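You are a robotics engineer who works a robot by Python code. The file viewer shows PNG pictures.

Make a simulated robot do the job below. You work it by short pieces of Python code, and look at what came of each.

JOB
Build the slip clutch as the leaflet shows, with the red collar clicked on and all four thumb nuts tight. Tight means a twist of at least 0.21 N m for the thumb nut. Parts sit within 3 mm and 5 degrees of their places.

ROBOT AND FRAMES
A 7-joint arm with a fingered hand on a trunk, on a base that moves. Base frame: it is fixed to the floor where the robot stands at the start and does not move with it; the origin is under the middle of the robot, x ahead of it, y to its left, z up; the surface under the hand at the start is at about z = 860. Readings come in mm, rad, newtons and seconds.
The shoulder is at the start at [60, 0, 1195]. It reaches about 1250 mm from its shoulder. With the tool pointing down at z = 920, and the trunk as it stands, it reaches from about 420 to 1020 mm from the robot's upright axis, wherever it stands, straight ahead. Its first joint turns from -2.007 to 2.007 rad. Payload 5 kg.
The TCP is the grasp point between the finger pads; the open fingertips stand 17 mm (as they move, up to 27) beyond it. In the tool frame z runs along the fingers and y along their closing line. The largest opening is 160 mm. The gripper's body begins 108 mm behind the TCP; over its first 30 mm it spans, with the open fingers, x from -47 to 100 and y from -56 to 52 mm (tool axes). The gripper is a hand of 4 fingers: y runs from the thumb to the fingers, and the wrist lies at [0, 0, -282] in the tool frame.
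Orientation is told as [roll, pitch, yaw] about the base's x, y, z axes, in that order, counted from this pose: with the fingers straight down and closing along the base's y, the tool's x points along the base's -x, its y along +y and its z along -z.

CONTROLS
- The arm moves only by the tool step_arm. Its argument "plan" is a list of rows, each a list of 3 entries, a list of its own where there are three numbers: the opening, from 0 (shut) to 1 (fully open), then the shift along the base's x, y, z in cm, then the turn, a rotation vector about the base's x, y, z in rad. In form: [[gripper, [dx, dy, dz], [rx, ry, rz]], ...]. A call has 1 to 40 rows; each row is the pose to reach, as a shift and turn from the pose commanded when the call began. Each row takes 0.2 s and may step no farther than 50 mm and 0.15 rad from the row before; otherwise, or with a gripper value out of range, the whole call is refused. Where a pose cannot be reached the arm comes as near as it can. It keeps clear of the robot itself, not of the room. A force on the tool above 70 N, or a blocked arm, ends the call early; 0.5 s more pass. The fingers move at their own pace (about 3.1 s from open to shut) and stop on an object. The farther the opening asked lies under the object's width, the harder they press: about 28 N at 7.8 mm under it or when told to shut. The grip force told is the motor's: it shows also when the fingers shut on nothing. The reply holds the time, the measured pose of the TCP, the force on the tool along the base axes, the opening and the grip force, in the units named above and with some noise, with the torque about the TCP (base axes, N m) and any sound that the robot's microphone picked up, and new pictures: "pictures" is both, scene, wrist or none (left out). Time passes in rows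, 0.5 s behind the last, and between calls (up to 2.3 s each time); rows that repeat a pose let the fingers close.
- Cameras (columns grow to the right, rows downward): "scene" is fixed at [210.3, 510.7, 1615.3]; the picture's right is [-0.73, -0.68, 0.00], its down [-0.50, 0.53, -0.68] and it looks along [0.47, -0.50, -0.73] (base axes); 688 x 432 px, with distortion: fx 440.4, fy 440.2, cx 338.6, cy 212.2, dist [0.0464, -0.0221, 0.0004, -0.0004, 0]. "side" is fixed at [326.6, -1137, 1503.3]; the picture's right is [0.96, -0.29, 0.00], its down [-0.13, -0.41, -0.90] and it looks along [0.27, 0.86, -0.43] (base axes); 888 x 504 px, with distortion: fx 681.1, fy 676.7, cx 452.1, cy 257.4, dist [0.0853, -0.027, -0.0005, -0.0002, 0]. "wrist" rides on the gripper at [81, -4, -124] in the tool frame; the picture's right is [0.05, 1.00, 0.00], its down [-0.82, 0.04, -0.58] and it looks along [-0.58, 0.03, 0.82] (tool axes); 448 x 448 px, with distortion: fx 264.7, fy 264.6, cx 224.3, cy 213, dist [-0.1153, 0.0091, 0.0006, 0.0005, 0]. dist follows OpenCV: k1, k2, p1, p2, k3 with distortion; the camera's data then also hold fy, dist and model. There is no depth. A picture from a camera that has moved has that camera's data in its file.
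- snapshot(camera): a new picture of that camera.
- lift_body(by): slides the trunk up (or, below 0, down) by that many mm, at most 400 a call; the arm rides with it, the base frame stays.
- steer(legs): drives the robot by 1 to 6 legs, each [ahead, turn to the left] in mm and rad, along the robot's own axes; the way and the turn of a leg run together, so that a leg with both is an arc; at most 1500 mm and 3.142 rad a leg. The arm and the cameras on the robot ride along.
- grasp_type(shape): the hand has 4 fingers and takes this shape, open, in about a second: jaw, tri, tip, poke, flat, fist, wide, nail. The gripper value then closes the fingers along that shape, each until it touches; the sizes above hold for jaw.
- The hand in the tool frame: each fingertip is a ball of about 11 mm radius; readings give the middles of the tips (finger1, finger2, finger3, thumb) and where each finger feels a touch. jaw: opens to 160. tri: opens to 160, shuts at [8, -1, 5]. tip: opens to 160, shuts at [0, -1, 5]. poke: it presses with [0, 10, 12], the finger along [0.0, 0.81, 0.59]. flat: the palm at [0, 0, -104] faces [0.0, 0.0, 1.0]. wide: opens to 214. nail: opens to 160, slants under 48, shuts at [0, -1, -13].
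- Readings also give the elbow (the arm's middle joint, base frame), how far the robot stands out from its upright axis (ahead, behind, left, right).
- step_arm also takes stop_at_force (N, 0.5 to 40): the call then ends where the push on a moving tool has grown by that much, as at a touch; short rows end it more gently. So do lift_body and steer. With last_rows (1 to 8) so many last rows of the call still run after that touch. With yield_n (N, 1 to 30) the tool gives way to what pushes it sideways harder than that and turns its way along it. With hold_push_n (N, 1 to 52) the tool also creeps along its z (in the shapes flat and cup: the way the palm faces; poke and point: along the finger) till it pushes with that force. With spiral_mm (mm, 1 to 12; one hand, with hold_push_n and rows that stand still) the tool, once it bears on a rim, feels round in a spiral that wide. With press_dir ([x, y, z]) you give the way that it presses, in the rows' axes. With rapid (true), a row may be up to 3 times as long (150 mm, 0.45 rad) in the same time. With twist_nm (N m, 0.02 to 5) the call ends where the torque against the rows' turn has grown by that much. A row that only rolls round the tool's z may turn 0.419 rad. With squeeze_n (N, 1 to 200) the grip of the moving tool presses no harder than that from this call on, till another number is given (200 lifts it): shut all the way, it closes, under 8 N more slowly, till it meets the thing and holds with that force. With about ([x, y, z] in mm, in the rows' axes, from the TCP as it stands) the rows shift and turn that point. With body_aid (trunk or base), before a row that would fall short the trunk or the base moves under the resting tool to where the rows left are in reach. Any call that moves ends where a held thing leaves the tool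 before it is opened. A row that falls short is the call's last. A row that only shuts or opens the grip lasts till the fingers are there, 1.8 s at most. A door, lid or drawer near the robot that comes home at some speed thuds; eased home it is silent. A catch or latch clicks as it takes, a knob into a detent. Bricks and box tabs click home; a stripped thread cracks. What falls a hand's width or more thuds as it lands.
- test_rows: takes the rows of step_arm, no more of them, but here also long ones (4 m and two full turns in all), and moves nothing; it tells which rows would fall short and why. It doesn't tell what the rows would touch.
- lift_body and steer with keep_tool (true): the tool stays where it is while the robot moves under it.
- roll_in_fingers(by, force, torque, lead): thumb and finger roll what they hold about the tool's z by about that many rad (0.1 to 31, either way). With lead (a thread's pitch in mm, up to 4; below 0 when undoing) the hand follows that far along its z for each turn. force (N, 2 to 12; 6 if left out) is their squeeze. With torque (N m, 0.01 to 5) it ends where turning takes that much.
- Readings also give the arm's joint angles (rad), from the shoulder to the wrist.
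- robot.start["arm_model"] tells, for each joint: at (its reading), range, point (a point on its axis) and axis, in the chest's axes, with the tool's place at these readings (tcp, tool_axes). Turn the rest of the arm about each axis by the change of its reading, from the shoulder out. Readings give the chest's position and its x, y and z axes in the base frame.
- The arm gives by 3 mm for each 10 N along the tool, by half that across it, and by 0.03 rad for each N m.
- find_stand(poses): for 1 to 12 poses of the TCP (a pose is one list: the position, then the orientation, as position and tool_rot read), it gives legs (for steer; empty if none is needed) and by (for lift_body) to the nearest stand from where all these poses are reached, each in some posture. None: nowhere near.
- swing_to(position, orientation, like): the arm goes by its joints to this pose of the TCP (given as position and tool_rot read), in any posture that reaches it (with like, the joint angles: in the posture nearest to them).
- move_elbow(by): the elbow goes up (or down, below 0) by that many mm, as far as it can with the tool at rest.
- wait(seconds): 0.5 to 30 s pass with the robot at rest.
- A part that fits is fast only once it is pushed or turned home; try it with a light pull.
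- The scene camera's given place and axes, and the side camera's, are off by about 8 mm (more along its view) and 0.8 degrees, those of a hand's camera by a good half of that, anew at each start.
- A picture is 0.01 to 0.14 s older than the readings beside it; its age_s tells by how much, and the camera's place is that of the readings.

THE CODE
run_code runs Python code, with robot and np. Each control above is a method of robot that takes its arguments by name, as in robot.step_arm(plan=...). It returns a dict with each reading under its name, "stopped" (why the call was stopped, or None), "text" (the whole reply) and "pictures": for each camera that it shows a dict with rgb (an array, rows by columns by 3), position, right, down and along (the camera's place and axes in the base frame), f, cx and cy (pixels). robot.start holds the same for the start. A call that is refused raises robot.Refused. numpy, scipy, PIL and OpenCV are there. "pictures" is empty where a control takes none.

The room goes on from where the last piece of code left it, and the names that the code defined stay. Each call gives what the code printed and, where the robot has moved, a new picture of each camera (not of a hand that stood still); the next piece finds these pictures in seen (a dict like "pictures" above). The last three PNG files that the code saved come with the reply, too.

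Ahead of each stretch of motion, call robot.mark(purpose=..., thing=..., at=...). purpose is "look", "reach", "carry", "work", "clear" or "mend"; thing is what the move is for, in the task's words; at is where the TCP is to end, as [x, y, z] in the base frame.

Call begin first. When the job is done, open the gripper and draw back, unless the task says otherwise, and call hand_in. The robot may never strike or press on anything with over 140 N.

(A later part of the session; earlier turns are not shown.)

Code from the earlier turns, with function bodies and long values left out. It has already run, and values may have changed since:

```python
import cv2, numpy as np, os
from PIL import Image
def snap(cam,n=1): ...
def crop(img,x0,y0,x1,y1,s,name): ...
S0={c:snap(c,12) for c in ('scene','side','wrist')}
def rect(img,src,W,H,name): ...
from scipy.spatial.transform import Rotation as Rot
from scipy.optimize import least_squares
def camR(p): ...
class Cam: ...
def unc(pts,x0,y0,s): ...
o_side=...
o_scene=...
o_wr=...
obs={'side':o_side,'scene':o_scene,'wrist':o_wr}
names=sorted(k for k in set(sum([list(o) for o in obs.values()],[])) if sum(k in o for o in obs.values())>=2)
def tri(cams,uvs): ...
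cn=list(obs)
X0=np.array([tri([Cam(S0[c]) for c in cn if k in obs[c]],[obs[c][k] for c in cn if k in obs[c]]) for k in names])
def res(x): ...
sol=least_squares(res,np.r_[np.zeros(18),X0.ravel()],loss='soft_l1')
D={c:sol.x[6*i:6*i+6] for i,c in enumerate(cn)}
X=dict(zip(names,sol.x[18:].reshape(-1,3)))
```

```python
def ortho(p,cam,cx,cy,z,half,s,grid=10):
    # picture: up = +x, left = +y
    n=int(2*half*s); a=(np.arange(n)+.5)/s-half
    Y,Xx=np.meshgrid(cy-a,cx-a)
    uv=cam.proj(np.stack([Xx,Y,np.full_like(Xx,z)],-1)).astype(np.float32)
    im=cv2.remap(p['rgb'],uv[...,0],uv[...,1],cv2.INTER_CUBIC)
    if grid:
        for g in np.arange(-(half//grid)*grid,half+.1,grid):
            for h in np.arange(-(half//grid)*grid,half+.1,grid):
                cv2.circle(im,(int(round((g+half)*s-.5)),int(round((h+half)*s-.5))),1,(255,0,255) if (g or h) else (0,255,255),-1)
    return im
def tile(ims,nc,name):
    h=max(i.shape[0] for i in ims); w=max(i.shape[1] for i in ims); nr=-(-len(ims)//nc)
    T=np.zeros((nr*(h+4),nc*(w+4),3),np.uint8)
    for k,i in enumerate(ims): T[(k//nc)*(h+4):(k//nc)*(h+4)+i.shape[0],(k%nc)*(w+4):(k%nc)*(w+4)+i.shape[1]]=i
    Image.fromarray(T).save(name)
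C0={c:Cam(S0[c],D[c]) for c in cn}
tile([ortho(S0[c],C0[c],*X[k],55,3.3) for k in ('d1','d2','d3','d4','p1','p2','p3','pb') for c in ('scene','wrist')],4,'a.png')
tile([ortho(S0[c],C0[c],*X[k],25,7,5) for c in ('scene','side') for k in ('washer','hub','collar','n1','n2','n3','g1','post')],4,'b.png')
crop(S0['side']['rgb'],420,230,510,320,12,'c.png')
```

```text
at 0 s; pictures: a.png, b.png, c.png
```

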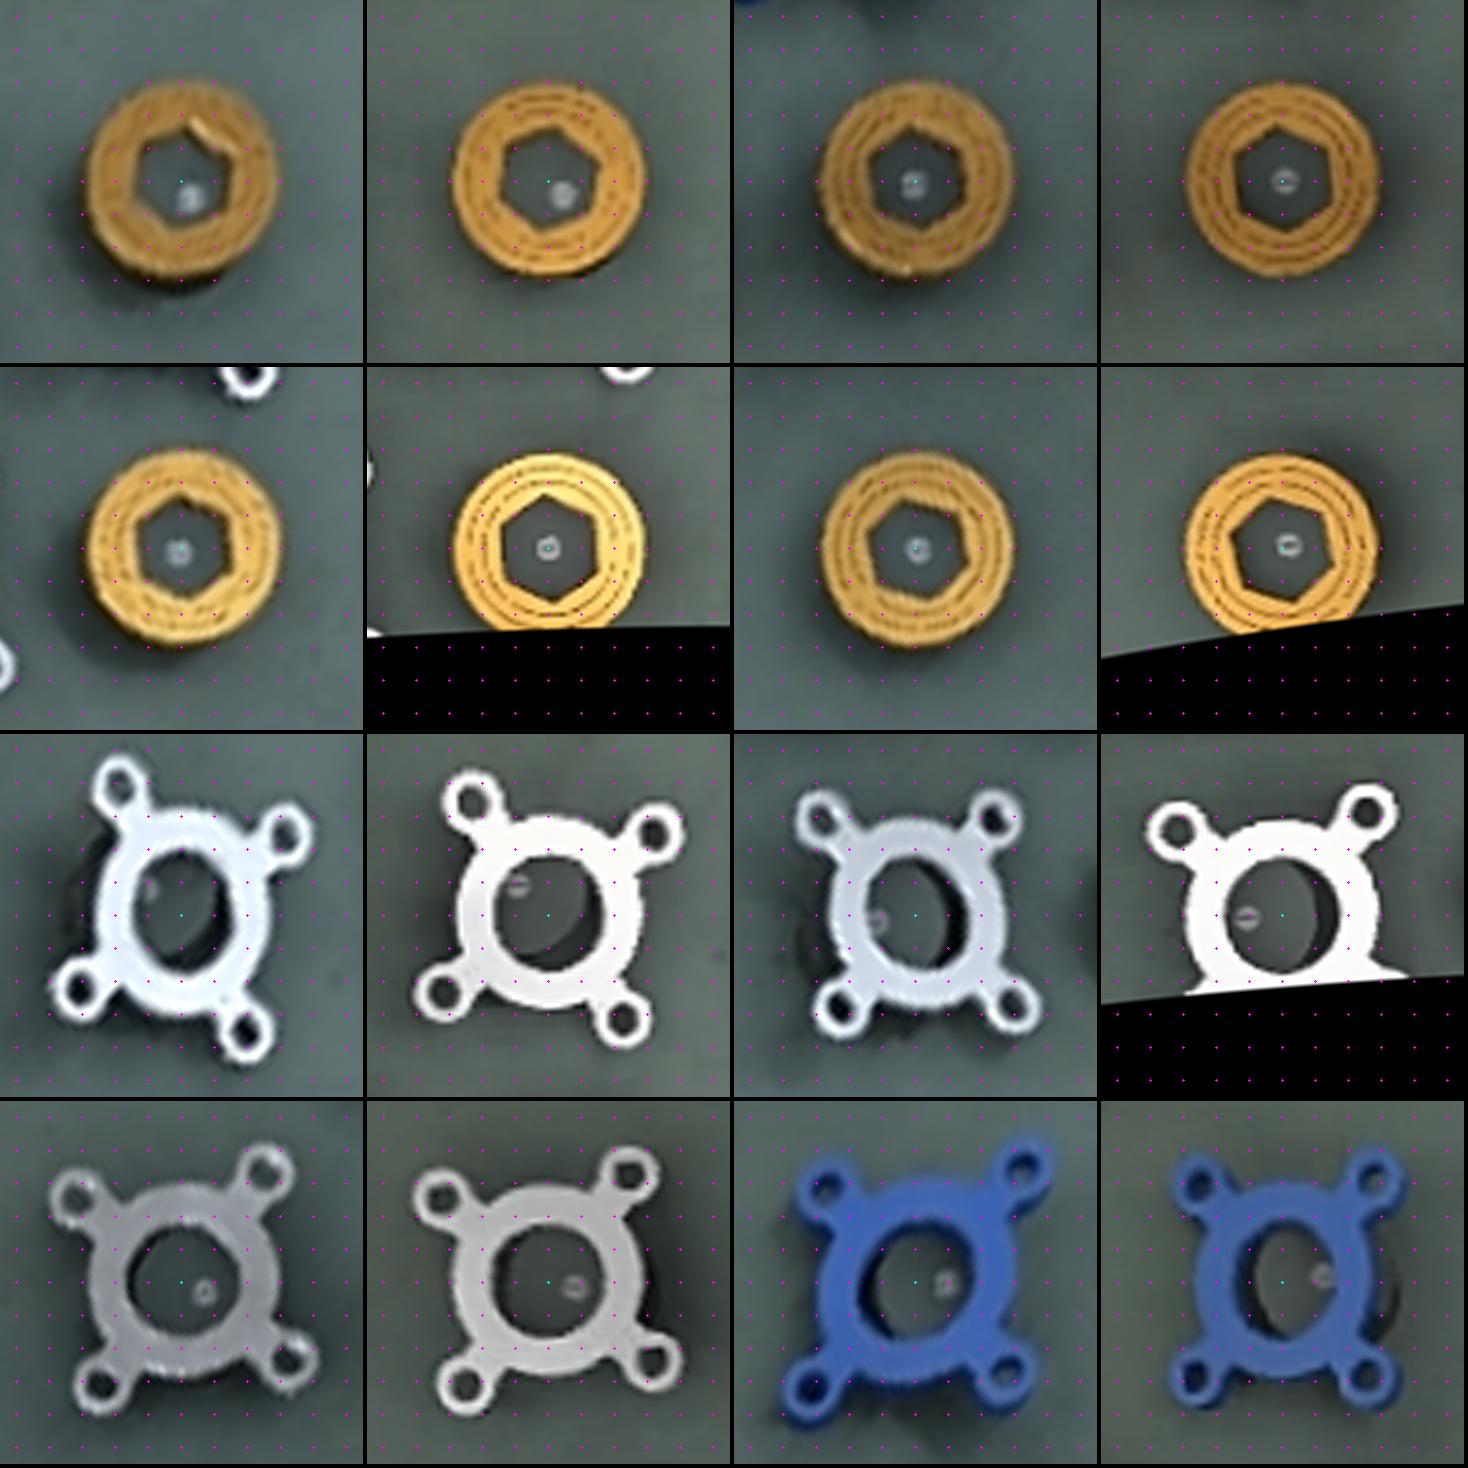

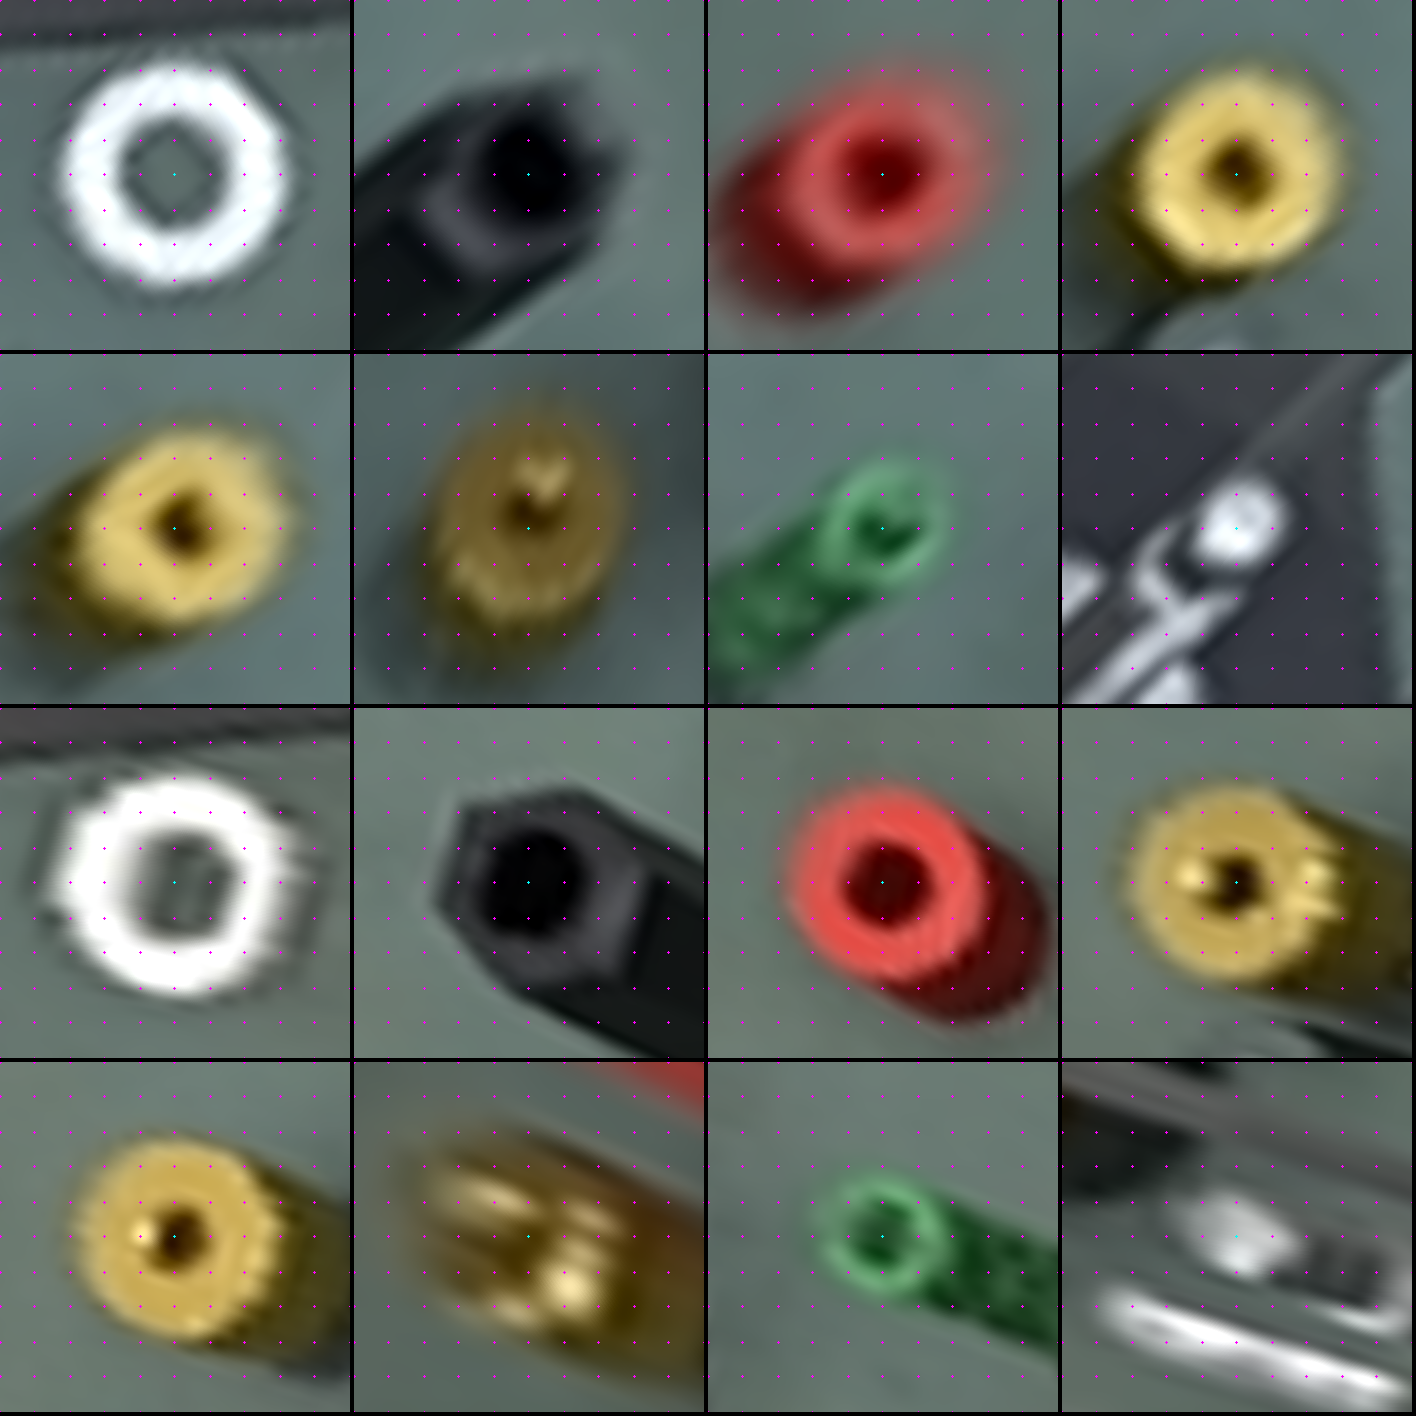

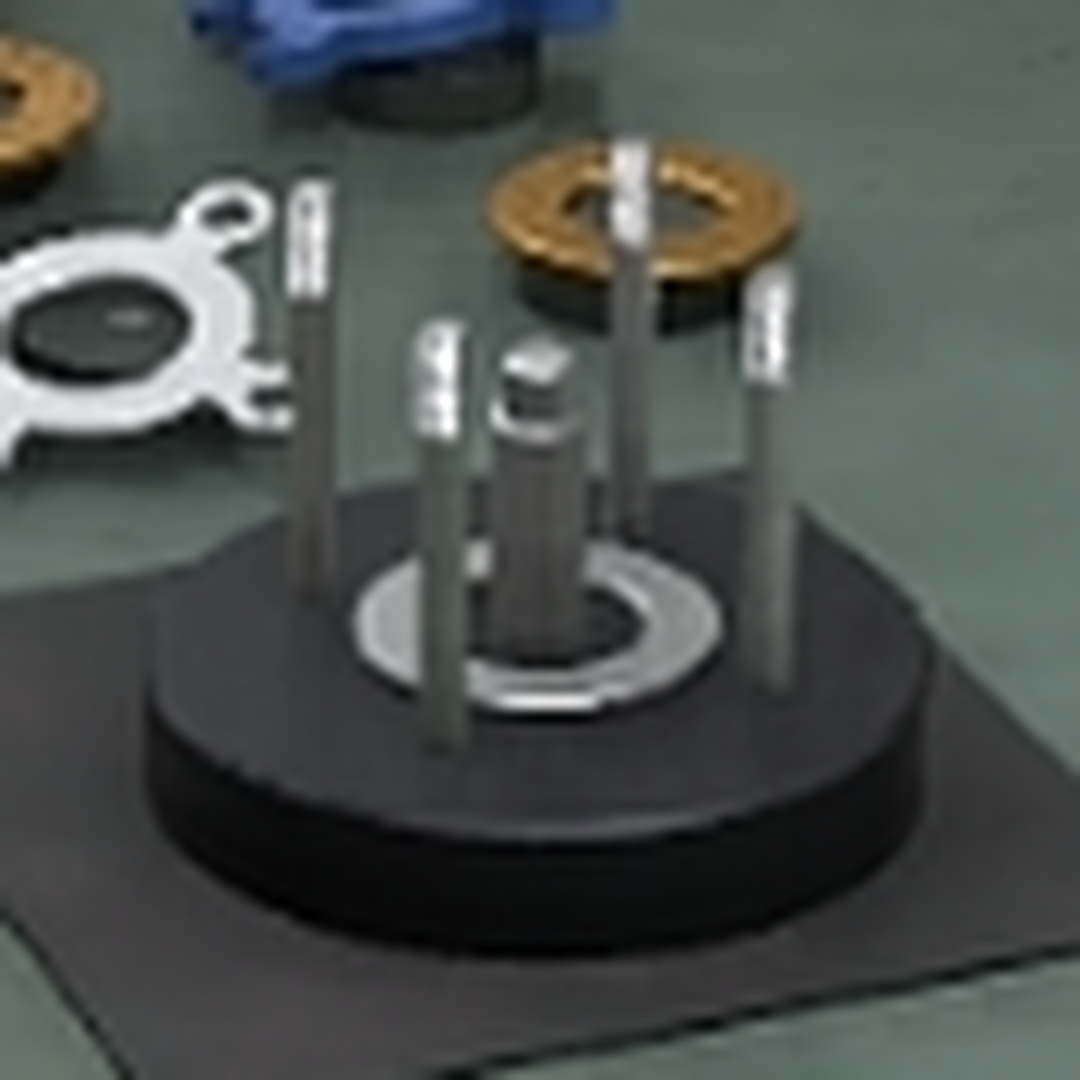

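```python
R0=np.diag([-1.,1,-1])
def Rof(rpy): return Rot.from_euler('xyz',rpy).as_matrix()@R0
def rpy_of(R): return Rot.from_matrix(R@R0).as_euler('xyz')
ST={'r':robot.start,'g':1.0}
def show(r,keys=('stopped','time_s','position','tool_rot','wrist_force','wrist_torque','grip_width','gripper_force')):
    print(r['text'] if keys is None else {k:r.get(k) for k in keys})
def upd(r): ST['r']=r; return r
def pos(): return np.array(ST['r']['position'],float)
def rot(): return Rof(ST['r']['tool_rot'])
def path_rows(wps,g0=None,vmax=40.,wmax=.13,blend=30.,p0=None,R_0=None,acc=14.,vend=None):
    """wps: list of (pos,R or None,grip or None); smooth rows through rounded corners"""
    p0=pos() if p0 is None else p0; R_0=rot() if R_0 is None else R_0; g0=ST['g'] if g0 is None else g0
    Ps=[p0];Rs=[R_0];Gs=[g0]
    for p,R,g in wps:
        Ps.append(np.array(p,float));Rs.append(Rs[-1] if R is None else R);Gs.append(Gs[-1] if g is None else g)
    rv=[np.zeros(3)]+[Rot.from_matrix(R@R_0.T).as_rotvec() for R in Rs[1:]]
    k=vmax/wmax
    Q=np.array([np.r_[p-p0,v*k] for p,v in zip(Ps,rv)]); 
    L=[max(np.linalg.norm(Q[i+1,:3]-Q[i,:3]),np.linalg.norm(Q[i+1,3:]-Q[i,3:]),1e-3) for i in range(len(Q)-1)]
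    Q=np.c_[Q,Gs]
    pts=[Q[0]]
    for i in range(1,len(Q)-1):
        b=min(blend,L[i-1]*.5,L[i]*.5)
        a=Q[i]+(Q[i-1]-Q[i])*b/L[i-1]; c=Q[i]+(Q[i+1]-Q[i])*b/L[i]
        for t in np.linspace(0,1,12): pts.append((1-t)**2*a+2*t*(1-t)*Q[i]+t*t*c)
    pts.append(Q[-1]); pts=np.array(pts)
    dl=np.maximum(np.maximum(np.linalg.norm(np.diff(pts[:,:3],axis=0),axis=1),np.linalg.norm(np.diff(pts[:,3:6],axis=0),axis=1)),1e-6)
    s=np.r_[0,np.cumsum(dl)]; T=s[-1]
    n=1
    while True:
        v=np.array([min(vmax,acc*(i+1),acc*(n-i)*(1 if vend is None else 1)) for i in range(n)])
        if v.sum()>=T: break
        n+=1
    ss=np.cumsum(v)*T/v.sum()
    out=np.array([np.interp(ss,s,pts[:,j]) for j in range(7)]).T
    return [[float(np.clip(o[6],0,1)),list(o[:3]/10),list(o[3:6]/k)] for o in out]
def step(rows,**kw):
    r=upd(robot.step_arm(plan=[[float(g),[float(x) for x in a],[float(x) for x in b]] for g,a,b in rows],**kw)); ST['g']=rows[-1][0]; return r
def go(wps,pk={},**kw):
    rows=path_rows(wps,**pk); assert len(rows)<=40,len(rows)
    return step(rows,**kw)
VW={}
def look(name,n=4,cams=('wrist',)):
    out={}
    for c in cams:
        ims=[];ps=[];rs=[];cp=[];cr=[]
        for i in range(n):
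            r=robot.snapshot(camera=c); p=r['pictures'][c]; ims.append(p['rgb'].astype(np.float32)); cp.append(p['position']); cr.append([p['right'],p['down'],p['along']])
            if 'position' in r: ps.append(r['position']); rs.append(r['tool_rot'])
        p=dict(p); p['rgb']=np.clip(np.mean(ims,0)+.5,0,255).astype(np.uint8); p['position']=np.mean(cp,0); p['right'],p['down'],p['along']=np.mean(cr,0)
        p['tcp']=np.mean(ps,0) if ps else pos(); p['rpy']=np.mean(rs,0) if rs else np.array(ST['r']['tool_rot']); p['tips']=ST['r'].get('fingertips'); p['cpstd']=np.std(cp,0)
        out[c]=p
    VW[name]=out; return out
r=robot.snapshot(camera='wrist'); print(r['text'])
robot.mark(purpose='reach',thing='washer',at=[580.5,24,864])
r=upd(robot.grasp_type(shape='nail')); show(r,None)
r=go([([580.5,24,975],Rof([0,0,0.08]),44/160)]); show(r,None)
v=look('w1',4,('wrist','scene','side')); print(v['wrist']['position'],v['wrist']['cpstd'],v['wrist']['tcp'])
crop(v['wrist']['rgb'],0,0,448,448,2.5,'a.png')
```

```text
taken
time_s: 0.9
position: [680.7, 195.0, 1173.0]
tool_rot: [0.0, -0.001, -0.001]
wrist_force: [-0.6, 0.6, 0.4]
wrist_torque: [-0.03, 0.02, 0.01]
grip_width: 159.8
gripper_force: 0.1
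shape: nail
fingertips: [[29.8, 123.2, -13.8], [-0.6, 90.3, 6.3], [-29.4, 123.1, -14.0], [0.4, -92.7, 4.3]]
joint angles: [0.012, 0.41, 0.414, 1.695, -0.183, 1.075, -1.114]
elbow: [295.3, 15.7, 1635.3]
trunk travel left (down, up): [-550.0, 440.0]
robot x, y, heading: [-0.3, -1.0, 0.004]
stands out: [745.0, 310.0, 350.0, 350.0]
chest position: [0.9, -1.1, 1194.6]
chest axes: [[1.0, 0.0, -0.0001], [0.0, 1.0, -0.0001], [0.0001, 0.0001, 1.0]]
time_s: 3.2
position: [582.5, 24.5, 973.5]
tool_rot: [0.005, 0.0, 0.084]
wrist_force: [-0.1, -0.6, 0.1]
wrist_torque: [0.0, -0.03, -0.01]
grip_width: 59.5
gripper_force: 0.0
shape: nail
fingertips: [[29.5, 123.2, -12.8], [-1.0, 34.0, -11.2], [-29.7, 122.7, -13.3], [-0.1, -47.5, 2.1]]
joint angles: [0.241, 0.456, 0.335, 2.169, -0.269, 0.555, -1.363]
elbow: [311.7, -47.5, 1626.1]
joints allow a turn about the tool's z of: [5.585, -2.443]
trunk travel left (down, up): [-550.0, 440.0]
robot x, y, heading: [-0.3, -1.0, 0.004]
stands out: [646.0, 310.0, 350.0, 350.0]
chest position: [0.9, -1.4, 1194.6]
chest axes: [[1.0, 0.0, -0.0001], [0.0, 1.0, 0.0001], [0.0001, -0.0001, 1.0]]
[ 502.4    13.3  1099.93] [0.   0.16 0.04] [582.5  24.5 973.5]
at 4 s; pictures: scene, wrist, side, a.png
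```

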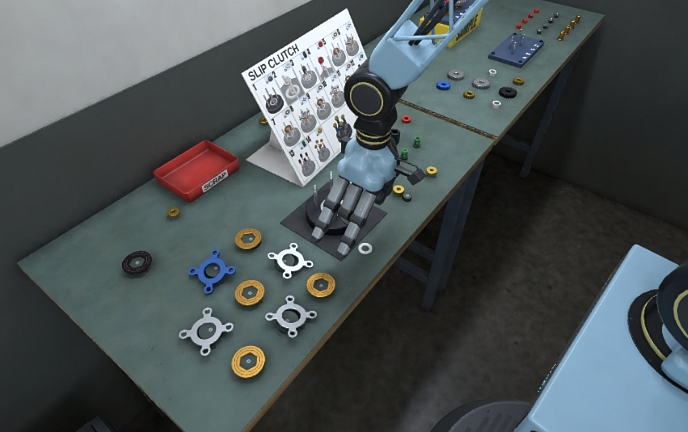

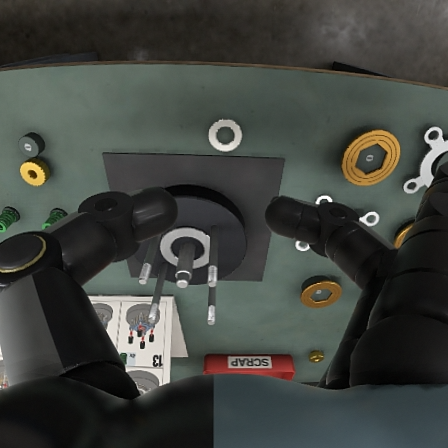

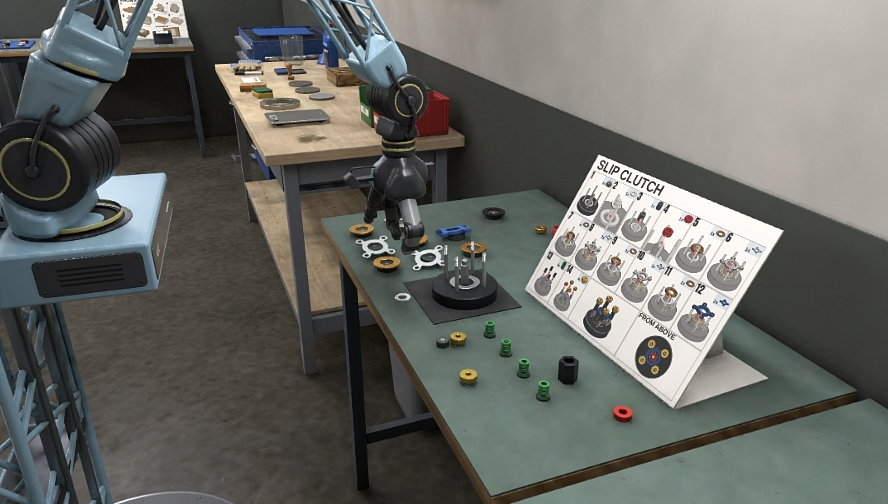

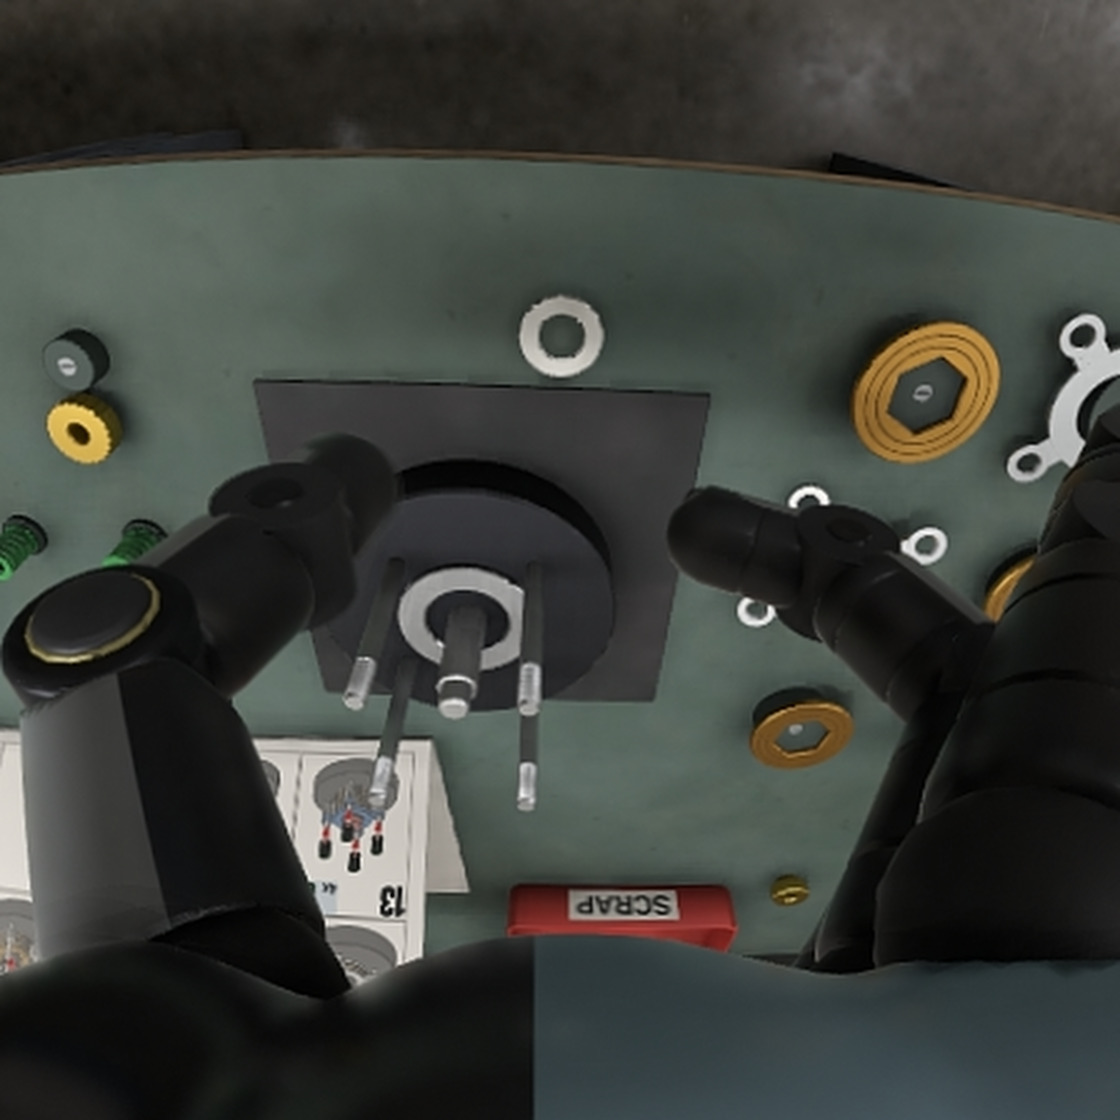

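```python
r=upd(robot.wait(seconds=0.5)); show(r,None)
v=look('w1',6,('wrist','scene','side')); print(v['wrist']['position'],seen['wrist']['position'],v['wrist']['cpstd'])
w=v['wrist']
crop(w['rgb'],0,110,224,335,5,'a.png'); crop(w['rgb'],130,100,448,380,4,'b.png')
cw=Cam(w,D['wrist'])
for k in ('washer','post','sA','sB','sC','sD','m1','m2','m0','d3','d1','n1','rest','n3'): print(k,cw.proj(X[k]))
```

```text
time_s: 4.2
position: [582.1, 24.5, 974.3]
tool_rot: [0.003, 0.0, 0.084]
wrist_force: [1.0, 0.1, -0.6]
mean force: [-0.09, -0.3, -0.02]
wrist_torque: [-0.01, 0.01, 0.02]
grip_width: 44.1
gripper_force: 0.0
shape: nail
fingertips: [[29.4, 119.6, -10.7], [0.0, 29.5, -11.6], [-30.3, 119.8, -10.7], [-0.4, -34.8, -13.6]]
joint angles: [0.241, 0.454, 0.333, 2.171, -0.269, 0.555, -1.363]
elbow: [311.7, -47.5, 1626.1]
trunk travel left (down, up): [-550.0, 440.0]
robot x, y, heading: [-0.3, -1.0, 0.004]
stands out: [646.0, 310.0, 350.0, 350.0]
chest position: [0.9, -1.2, 1194.6]
chest axes: [[1.0, 0.0, -0.0001], [0.0, 1.0, -0.0001], [0.0001, 0.0001, 1.0]]
[ 500.8   12.1 1099.3] [ 500.7   12.1 1099.3] [0. 0. 0.]
washer [224.81 133.6 ]
post [182.49 281.15]
sA [211.49 282.5 ]
sB [210.09 320.01]
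sC [150.76 318.82]
sD [141.46 279.45]
m1 [284.87 156.69]
m2 [101.47 151.26]
m0 [261.14 278.94]
d3 [370.22 157.25]
d1 [320.33 293.35]
n1 [ 31.98 172.12]
rest [ 28.   145.56]
n3 [315.71 356.47]
at 4 s; pictures: scene, wrist, side, a.png, b.png
```

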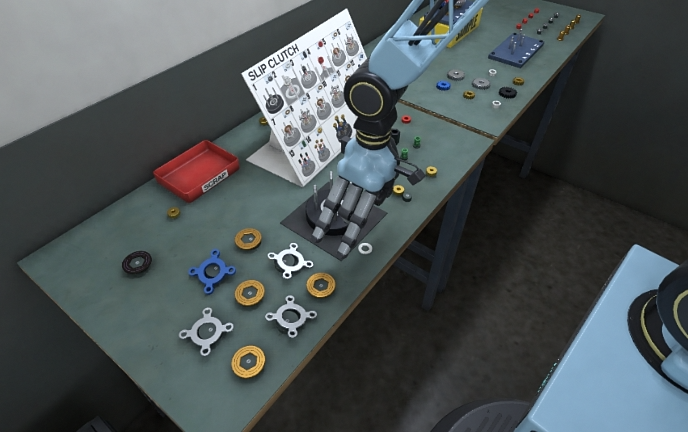

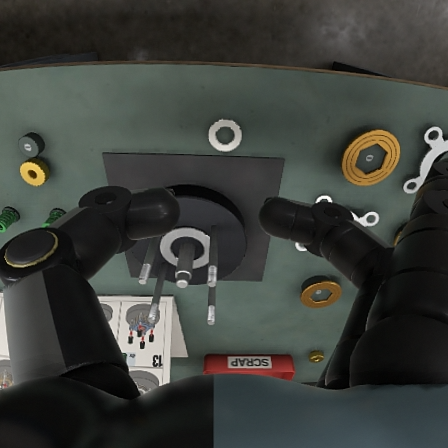

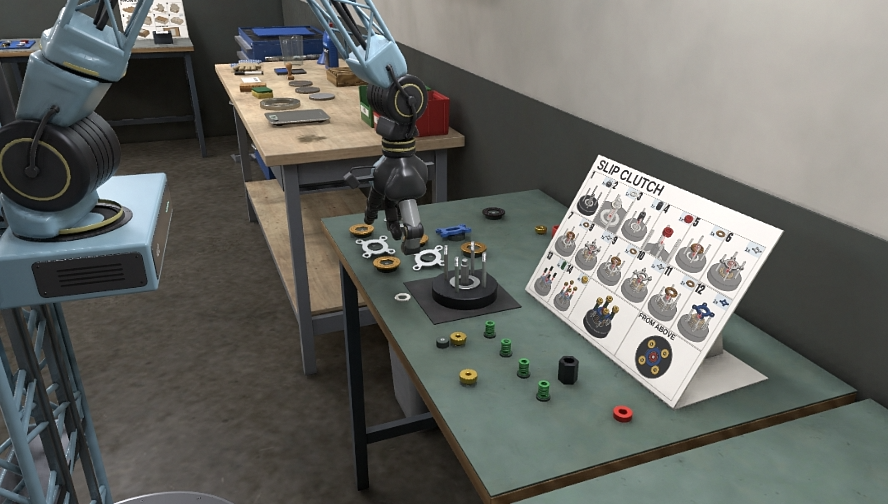

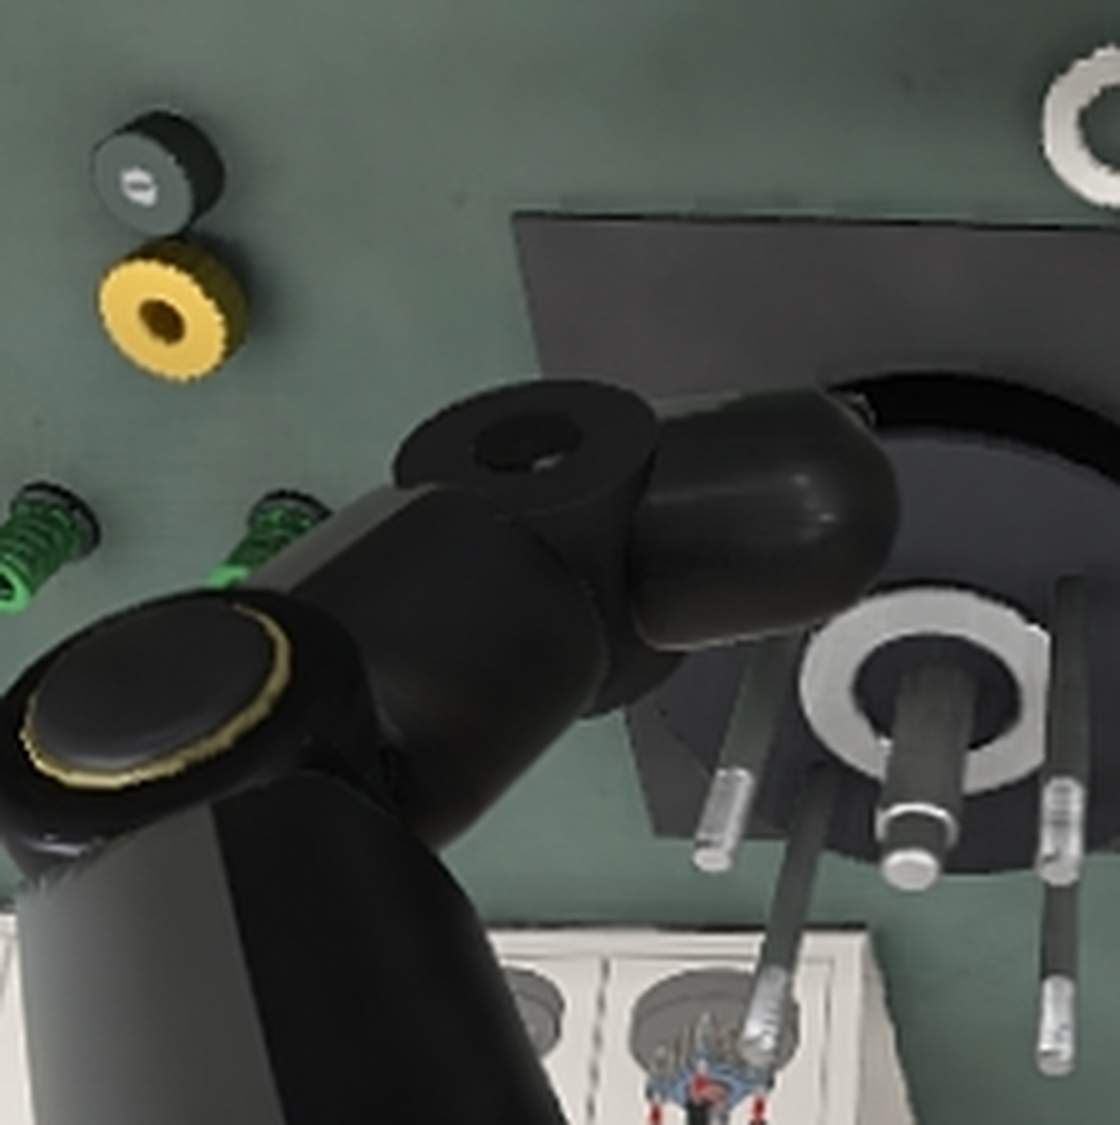

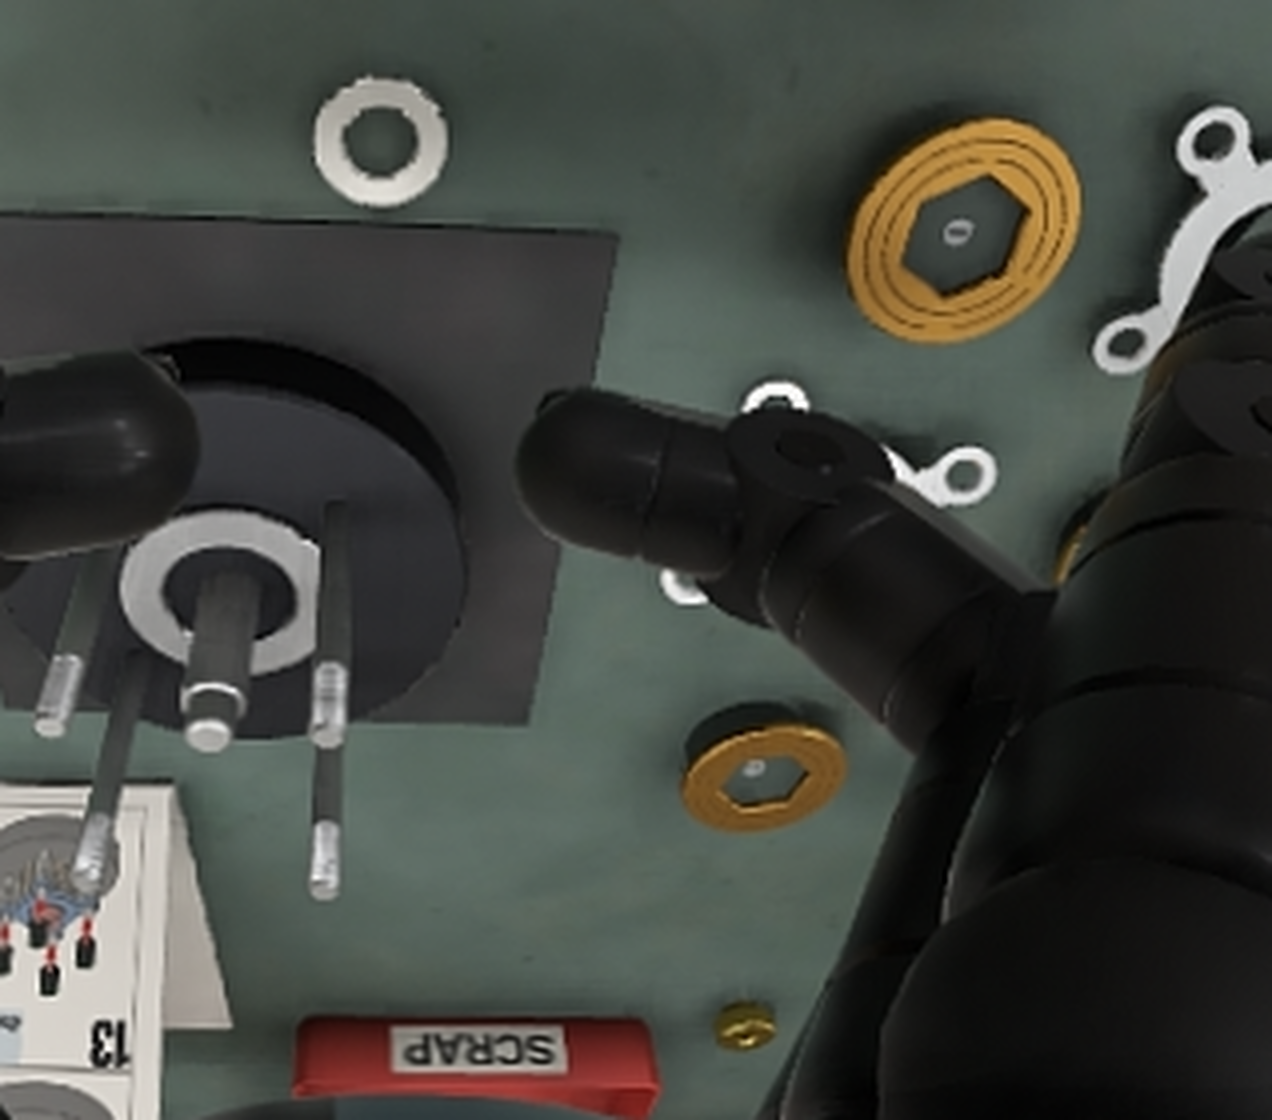

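```python
from scipy.ndimage import map_coordinates, gaussian_filter
def sample(img,uv):
    return np.stack([map_coordinates(img[...,c],[uv[...,1],uv[...,0]],order=3,mode='nearest') for c in range(img.shape[2])],-1)
def edges(img,uv,nrm,rng=2.5,sign=None,wv=None):
    t=np.arange(-rng,rng+.01,.125)
    pts=uv[:,None,:]+t[None,:,None]*nrm[:,None,:]
    I=sample(img,pts); 
    g=(I[:,4:]-I[:,:-4]); tt=t[2:-2]
    if wv is not None: sc=g@np.array(wv,float)
    elif sign is None: sc=np.linalg.norm(g,axis=-1)
    else: sc=sign*g.mean(-1)
    k=np.argmax(sc,1); ok=(k>0)&(k<len(tt)-1)
    off=np.zeros(len(uv)); mag=sc[np.arange(len(uv)),k]
    for i in range(len(uv)):
        m=(np.abs(tt-tt[k[i]])<1.2)&(sc[i]>.5*mag[i])
        ww=(sc[i,m]-.5*mag[i]); off[i]=(tt[m]*ww).sum()/max(ww.sum(),1e-9)
    H,W=img.shape[:2]
    ok&=(uv[:,0]>2)&(uv[:,0]<W-3)&(uv[:,1]>2)&(uv[:,1]<H-3)
    return uv+off[:,None]*nrm,mag*ok
def fimg(p): 
    return gaussian_filter(p['rgb'].astype(np.float32),(.5,.5,0))
def fit(model,x0,views,rngs=(3,2,1.5),minmag=3,prior=None,ret=False):
    """model(x,i)-> (pts3d, pts3d shifted outward, wv list or None) for view i ; views: list of (img,cam)"""
    x=np.array(x0,float)
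    for rng in rngs:
        E=[]
        for i,(img,cam) in enumerate(views):
            P_,T_,O_,wv=model(x,i); uv=cam.proj(P_); t=cam.proj(P_+.05*T_)-uv; t/=np.linalg.norm(t,axis=1,keepdims=True)
            n=np.c_[t[:,1],-t[:,0]]; o=cam.proj(P_+.05*O_)-uv; n*=np.sign((n*o).sum(1))[:,None]
            e,mag=edges(img,uv,n,rng,wv=wv); E.append((e,n,mag>minmag))
        def rs(x):
            r=[((cam.proj(model(x,i)[0])-E[i][0])*E[i][1]).sum(1)[E[i][2]] for i,(img,cam) in enumerate(views)]
            if prior is not None: r.append(prior(x))
            return np.concatenate(r)
        s=least_squares(rs,x,loss='cauchy',f_scale=.35); x=s.x
    rr=rs(x)
    if ret: return x,np.median(np.abs(rr)),len(rr),E
    return x,np.median(np.abs(rr)),len(rr)
def circ(c,r,a=None,R=None,inner=False):
    a=np.linspace(0,2*np.pi,48,endpoint=False) if a is None else a
    u=np.c_[np.cos(a),np.sin(a),0*a]; t=np.c_[-np.sin(a),np.cos(a),0*a]
    if R is not None: u=u@R.T; t=t@R.T
    return np.asarray(c)+r*u,t,(-u if inner else u)
def cat(*ms): return [np.concatenate([m[i] for m in ms]) for i in range(3)]
def fit_circle(p,cam,c,r,wv=(-1,-1,-1),a=None,rngs=(3,2,1.5)):
    f=lambda x,i:(*circ([x[0],x[1],c[2]],x[2],a),wv)
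    x,e,n=fit(f,[c[0],c[1],r],[(fimg(p),cam)],rngs); return x,e,n
def fit_ball(p,cam,c,r,a):
    # sphere outline, a: angles in picture (0=right, pi/2=down)
    d=c-cam.C; dist=np.linalg.norm(d); d=d/dist; e1=cam.R[0]-d*(d@cam.R[0]); e1/=np.linalg.norm(e1); e2=np.cross(d,e1); R=np.c_[e1,e2,d]
    f=lambda x,i:(*circ(c+x[0]*e1+x[1]*e2,x[2],a,R),(1,1,1))
    x,e,n=fit(f,[0,0,r],[(fimg(p),cam)],(7,4,2),minmag=1.5); return c+x[0]*e1+x[1]*e2,x,e,n
VW['w0']=S0
for vn,c in (('w0','scene'),('w0','side'),('w0','wrist'),('w1','wrist')):
    p=VW[vn][c]; cam=Cam(p,D[c])
    print(vn,c)
    for k,r_,wv in (('washer',15.5,(-1,-1,-1)),('d1',29,(-1,0,1)),('d2',29,(-1,0,1)),('d3',29,(-1,0,1)),('d4',29,(-1,0,1))):
        if vn=='w1' and k in('d2','d4'): continue
        print('  ',k,fit_circle(p,cam,X[k],r_,wv))
    print('   ring',fit_circle(p,cam,[700,-1.5,880],28))
w=VW['w1']['wrist']; cam=Cam(w,D['wrist']); Rt=Rof(w['rpy'])
for i,a in ((1,np.linspace(1.7,3.7,30)),(3,np.linspace(-.4,1.2,30))):
    tip=w['tcp']+Rt@np.array(w['tips'][i]); print(i,fit_ball(w,cam,tip,11,a))
```

```text
w0 scene
   washer (array([580.67,  24.02,  15.5 ]), np.float64(0.06569283039403012), 48)
   d1 (array([782.59, 185.76,  29.31]), np.float64(0.14967650532079774), 48)
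   d2 (array([670.2 , 272.79,  29.38]), np.float64(0.11194434965697125), 48)
   d3 (array([579.25, 163.96,  29.2 ]), np.float64(0.09010716233987834), 48)
   d4 (array([560.62, 364.65,  29.18]), np.float64(0.08749928449289972), 48)
   ring (array([706.51,  -7.76,  30.18]), np.float64(0.0776460522164247), 44)
w0 side
   washer (array([580.38,  23.88,  15.54]), np.float64(0.08491138493288469), 48)
   d1 (array([781.52, 184.86,  29.6 ]), np.float64(0.25013366000052306), 46)
   d2 (array([669.39, 272.06,  29.78]), np.float64(0.3168516608671236), 48)
   d3 (array([578.65, 164.81,  29.61]), np.float64(0.22806261827025048), 48)
   d4 (array([560.  , 364.8 ,  29.75]), np.float64(0.24290402782539583), 48)
   ring (array([704.84,  12.71,  30.16]), np.float64(0.10990292037617927), 34)
w0 wrist
   washer (array([580.8 ,  23.56,  15.4 ]), np.float64(0.059167382362177064), 48)
   d1 (array([782.8 , 185.64,  29.16]), np.float64(0.03508245356938705), 48)
   d2 (array([670.27, 272.94,  29.12]), np.float64(0.03308530799903292), 48)
   d3 (array([579.04, 164.18,  29.08]), np.float64(0.06494595256876931), 37)
   d4 (array([560.49, 365.33,  29.03]), np.float64(0.07744801497675789), 36)
   ring (array([702.85,  -6.45,  30.49]), np.float64(0.11123394849890132), 45)
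w1 wrist
   washer (array([582.24,  24.05,  15.43]), np.float64(0.13299917216464896), 48)
   d1 (array([785.55, 187.39,  29.79]), np.float64(0.20850913080117345), 48)
   d3 (array([580.8 , 165.86,  29.17]), np.float64(0.10777671037694239), 48)
   ring (array([702.34,  -2.32,  28.17]), np.float64(0.2877556627742636), 14)
1 (array([579.69,  52.45, 985.51]), array([-1.44, -0.37, 11.03]), np.float64(0.1673859345923096), 30)
3 (array([583.63, -14.92, 987.36]), array([-4.6 , -2.18, 14.09]), np.float64(0.27533584611888695), 29)
at 4 s; pictures: none, as the robot has not moved
```

```python
OBS={}
for c in cn: OBS[('w0',c)]={k:(v,.5) for k,v in obs[c].items()}
o=unc(dict(m2=(512,211),rest=(139,186),n1=(162,320),sD=(713,857),sC=(757,1051),sB=(1055,1062),sA=(1060,871),post=(912,869)),0,110,5)
o.update(unc(dict(m1=(620,235),m0=(528,725)),130,100,4))
OBS[('w1','wrist')]={k:(v,.5) for k,v in o.items()}
X['ring']=np.array([700.3,-1.7,889.])
def addc(vn,c,k,r_,wv,sig=.15,a=None,verbose=True):
    p=VW[vn][c]; cam=Cam(p,D[c]); x,e,n=fit_circle(p,cam,X[k],r_,wv,a)
    OBS.setdefault((vn,c),{})[k]=(cam.proj([x[0],x[1],X[k][2]]),sig)
    if verbose: print(vn,c,k,x,round(e,2),n)
for vn,c in (('w0','scene'),('w0','side'),('w0','wrist'),('w1','wrist')):
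    addc(vn,c,'washer',15.4,(-1,-1,-1),verbose=False); addc(vn,c,'ring',29,(-1,-1,-1))
    if c!='side':
        for k in ('d1','d2','d3','d4'):
            if vn=='w1' and k!='d3': continue
            addc(vn,c,k,29.1,(-1,0,1),.25,verbose=False)
TIPOBS=[]  # (view, tool-frame point, uv, sigma)
def addtips(vn,which=((1,np.linspace(1.5,3.7,30),11),(3,np.linspace(-.4,1.0,30),13))):
    w=VW[vn]['wrist']; cam=Cam(w,D['wrist']); Rt=Rof(w['rpy'])
    for i,a,r_ in which:
        tip=w['tcp']+Rt@np.array(w['tips'][i]); 
        d=tip-cam.C; d/=np.linalg.norm(d); e1=cam.R[0]-d*(d@cam.R[0]); e1/=np.linalg.norm(e1); e2=np.cross(d,e1); R=np.c_[e1,e2,d]
        f=lambda x,i:(*circ(tip+x[0]*e1+x[1]*e2,x[2],a,R),(1,1,1))
        x,e,n=fit(f,[-1,-.5,r_],[(fimg(w),cam)],(6,4,2),minmag=1.5,prior=lambda x:np.array([(x[2]-r_)*3]))
        print('tip',i,x,e,n); TIPOBS.append((vn,tip,cam.proj(tip+x[0]*e1+x[1]*e2),1.0))
addtips('w1')
def BA(verbose=True,extra=None):
    global D
    cnt={}
    for key,o in OBS.items():
        for k in o: cnt[k]=cnt.get(k,0)+1
    nm=[k for k in cnt if cnt[k]>=2]; idx={k:i for i,k in enumerate(nm)}
    wv=[key for key in OBS if key[1]=='wrist']; nw=len(wv)
    for k in nm:
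        if k not in X: X[k]=tri([Cam(VW[a][b],D[b]) for (a,b) in OBS if k in OBS[(a,b)]],[OBS[key][k][0] for key in OBS if k in OBS[key]])
    pre={key:([idx[k] for k in o if k in idx],np.array([o[k][0] for k in o if k in idx]),np.array([o[k][1] for k in o if k in idx])) for key,o in OBS.items()}
    def mk(x,key):
        d=x[6*cn.index(key[1]):][:6].copy()
        if key[1]=='wrist' and key in wv: d=d+x[18+6*wv.index(key):][:6]
        return Cam(VW[key[0]][key[1]],d)
    def rs(x):
        r=[]; XX=x[18+6*nw:].reshape(-1,3)
        for i,c in enumerate(cn):
            d=x[6*i:6*i+6]; sc=.55 if c=='wrist' else 1
            r+=[d[:3]/(5*sc),d[3:]/(.008*sc)]
        for i in range(nw):
            d=x[18+6*i:][:6]; r+=[d[:3]/.15,d[3:]/.0007]
        for key,(ii,uv,sg) in pre.items():
            if len(ii): r.append(((mk(x,key).proj(XX[ii])-uv)/sg[:,None]).ravel())
        for vn,tip,uv,sg in TIPOBS: r.append((mk(x,(vn,'wrist')).proj(tip)-uv)/sg)
        for grp,s in ((('m0','m1','m2','m3'),.3),(('d1','d2','d3','d4','dk'),.3),(('g1','g2','g3','g4'),.3),(('sA','sB','sC','sD'),.3)):
            z=np.array([XX[idx[k],2] for k in grp]); r.append((z-z.mean())/s)
        if extra: r.append(extra(XX,idx))
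        return np.concatenate(r)
    x0=np.r_[np.concatenate([D[c] for c in cn]),np.zeros(6*nw),np.concatenate([X[k] for k in nm])]
    s=least_squares(rs,x0,loss='soft_l1',x_scale='jac')
    D={c:s.x[6*i:6*i+6] for i,c in enumerate(cn)}
    cov=np.linalg.inv(s.jac.T@s.jac); sd=np.sqrt(np.diag(cov))
    for i,c in enumerate(cn): print(c,D[c][:3],np.degrees(D[c][3:]),'sd',sd[6*i:6*i+3],np.degrees(sd[6*i+3:6*i+6]))
    for k in nm: X[k]=s.x[18+6*nw:].reshape(-1,3)[idx[k]]
    if verbose:
        for k in sorted(nm): print(k,X[k],sd[18+6*nw+3*idx[k]:][:3],[list(np.round(mk(s.x,key).proj(X[k])-OBS[key][k][0],1).astype(float).tolist()) for key in OBS if k in OBS[key]])
    for vn,tip,uv,sg in TIPOBS: print('tip',vn,mk(s.x,(vn,'wrist')).proj(tip)-uv)
    print('cost',s.cost,len(s.fun))
BA()
```

```text
w0 scene ring [700.39  -1.38  29.81] 0.08 44
w0 side ring [699.78  -3.37  30.07] 0.16 43
w0 wrist ring [700.63  -2.21  29.83] 0.11 45
w1 wrist ring [702.33  -1.5   30.08] 0.12 36
tip 1 [-1.41 -0.33 11.04] 0.2067672536429971 31
tip 3 [-3.46 -1.92 13.03] 0.2092729891007483 30
side [ 5.57  1.56 10.14] [-0.2   0.16  0.22] sd [4.02 3.07 3.7 ] [0.12 0.17 0.15]
scene [-0.98  2.9   0.96] [-0.56  0.01 -0.05] sd [2.69 3.01 2.14] [0.17 0.15 0.15]
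wrist [1.74 1.41 2.18] [ 0.15  0.01 -0.19] sd [0.66 0.84 1.82] [0.13 0.14 0.11]
L2 [1037.5  -409.08 1121.89] [2.36 2.08 2.19] [[-0.0, 0.0], [-0.0, -0.0]]
L3 [ 890.37 -433.28  861.96] [2.17 1.99 2.4 ] [[-0.1, 0.1], [-0.2, -0.3]]
L4 [825.47 -15.53 860.36] [1.72 1.48 2.01] [[-0.0, 0.0], [-0.0, -0.1]]
collar [ 810.35 -422.73  866.88] [1.97 1.79 2.22] [[-0.0, 0.0], [-0.0, -0.0]]
d1 [784.35 188.38 872.22] [1.57 0.94 1.69] [[-0.0, -0.0], [0.0, -0.0], [0.0, 0.0]]
d2 [672.35 274.95 872.25] [1.55 0.86 1.7 ] [[-0.2, 0.2], [-0.0, -0.0], [0.0, 0.0]]
d3 [581.78 166.65 872.28] [1.37 0.74 1.65] [[0.1, -0.1], [-0.1, 0.0], [-0.0, -0.0], [-0.0, -0.0]]
d4 [563.   366.46 872.3 ] [1.64 0.91 1.7 ] [[-0.0, 0.2], [-0.1, 0.0], [-0.1, -0.0]]
dk [902.46 385.13 872.17] [2.17 1.43 1.7 ] [[-0.4, -0.2], [0.1, -0.3], [0.1, 0.3]]
g1 [ 700.19 -153.56  882.86] [1.49 1.16 1.81] [[-0.1, -0.1], [0.1, 0.3], [-0.2, 0.4]]
g2 [ 705.78 -218.02  882.88] [1.61 1.44 1.82] [[-0.1, 0.0], [-0.1, -0.2]]
g3 [ 711.53 -282.64  882.91] [1.66 1.48 1.82] [[-0.0, 0.1], [-0.1, -0.0]]
g4 [ 717.58 -347.5   882.93] [1.73 1.56 1.83] [[-0.0, 0.1], [-0.2, 0.1]]
hub [ 773.43 -316.38  894.69] [1.8  1.67 2.09] [[0.1, -0.1], [0.2, 0.2]]
m0 [777.96 103.52 858.57] [1.65 1.   1.75] [[-0.4, 0.0], [0.0, 0.1], [-0.1, -0.6]]
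m1 [599.15  88.11 858.52] [1.37 0.81 1.73] [[0.1, 0.1], [0.2, 0.4], [-0.3, 0.3], [0.2, -0.0]]
m2 [614.81 -90.93 858.36] [1.4  0.85 1.74] [[-0.3, -0.3], [-0.3, -0.1], [-0.1, -0.6], [-0.1, 0.5]]
m3 [793.16 -76.06 858.54] [1.52 1.22 1.75] [[-0.1, 0.3], [-0.1, -0.1], [0.1, -0.0]]
n1 [ 639.05 -162.8   871.39] [1.39 0.99 1.8 ] [[0.0, -0.0], [0.0, 0.1], [-0.0, -0.0]]
n2 [ 620.72 -275.36  871.31] [1.63 1.61 2.05] [[-0.2, 0.1], [-0.2, -0.3]]
n3 [974.99 253.08 870.03] [2.17 1.48 2.2 ] [[-0.0, 0.0], [0.2, 0.2], [0.0, 0.3]]
p1 [671.9  165.94 871.41] [1.53 0.96 2.02] [[0.0, -0.2], [0.3, 0.3], [-0.0, 0.2]]
p2 [574.03 255.   871.69] [1.55 0.92 1.99] [[0.1, -0.1], [-0.0, 0.1], [-0.1, -0.0]]
p3 [665.09 381.51 871.9 ] [1.82 1.15 2.07] [[-0.2, 0.1], [0.2, 0.0], [0.1, 0.3]]
pb [767.68 295.01 875.62] [1.92 1.16 2.35] [[-1.0, 0.4], [-0.1, -0.3], [0.0, 0.2]]
post [702.49   1.74 936.07] [1.43 0.81 1.73] [[-0.2, 0.1], [-0.0, -0.5], [-0.3, 0.4], [0.3, -0.2]]
rest [ 611.06 -161.79  868.95] [1.37 0.99 1.81] [[-0.1, 0.1], [0.1, -0.1], [0.1, 0.1]]
ring [703.12   1.3  888.86] [1.31 0.71 1.64] [[0.1, -0.1], [0.1, 0.0], [0.2, -0.0], [-0.1, -0.0]]
sA [672.56  27.06 958.47] [1.33 0.69 1.62] [[-0.0, 0.3], [-0.1, 0.6], [-0.1, 0.1], [0.0, 0.0]]
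sB [728.77  31.8  958.31] [1.39 0.78 1.62] [[0.0, -0.4], [-0.1, -0.0], [-0.1, -0.2], [0.0, 0.1]]
sC [733.48 -24.47 958.44] [1.4  0.81 1.62] [[0.2, 0.2], [0.1, 0.2], [0.1, -0.2], [-0.0, 0.2]]
sD [677.23 -29.24 958.43] [1.33 0.73 1.62] [[0.1, -0.0], [0.2, 0.2], [0.3, -0.1], [-0.1, 0.1]]
washer [583.72  26.59 859.97] [1.28 0.63 1.67] [[0.1, 0.0], [0.0, -0.1], [-0.0, -0.0], [0.1, -0.0]]
tip w1 [-0.64 -1.13]
tip w1 [0.93 1.64]
cost 20.55287159695275 251
at 4 s; pictures: none, as the robot has not moved
```

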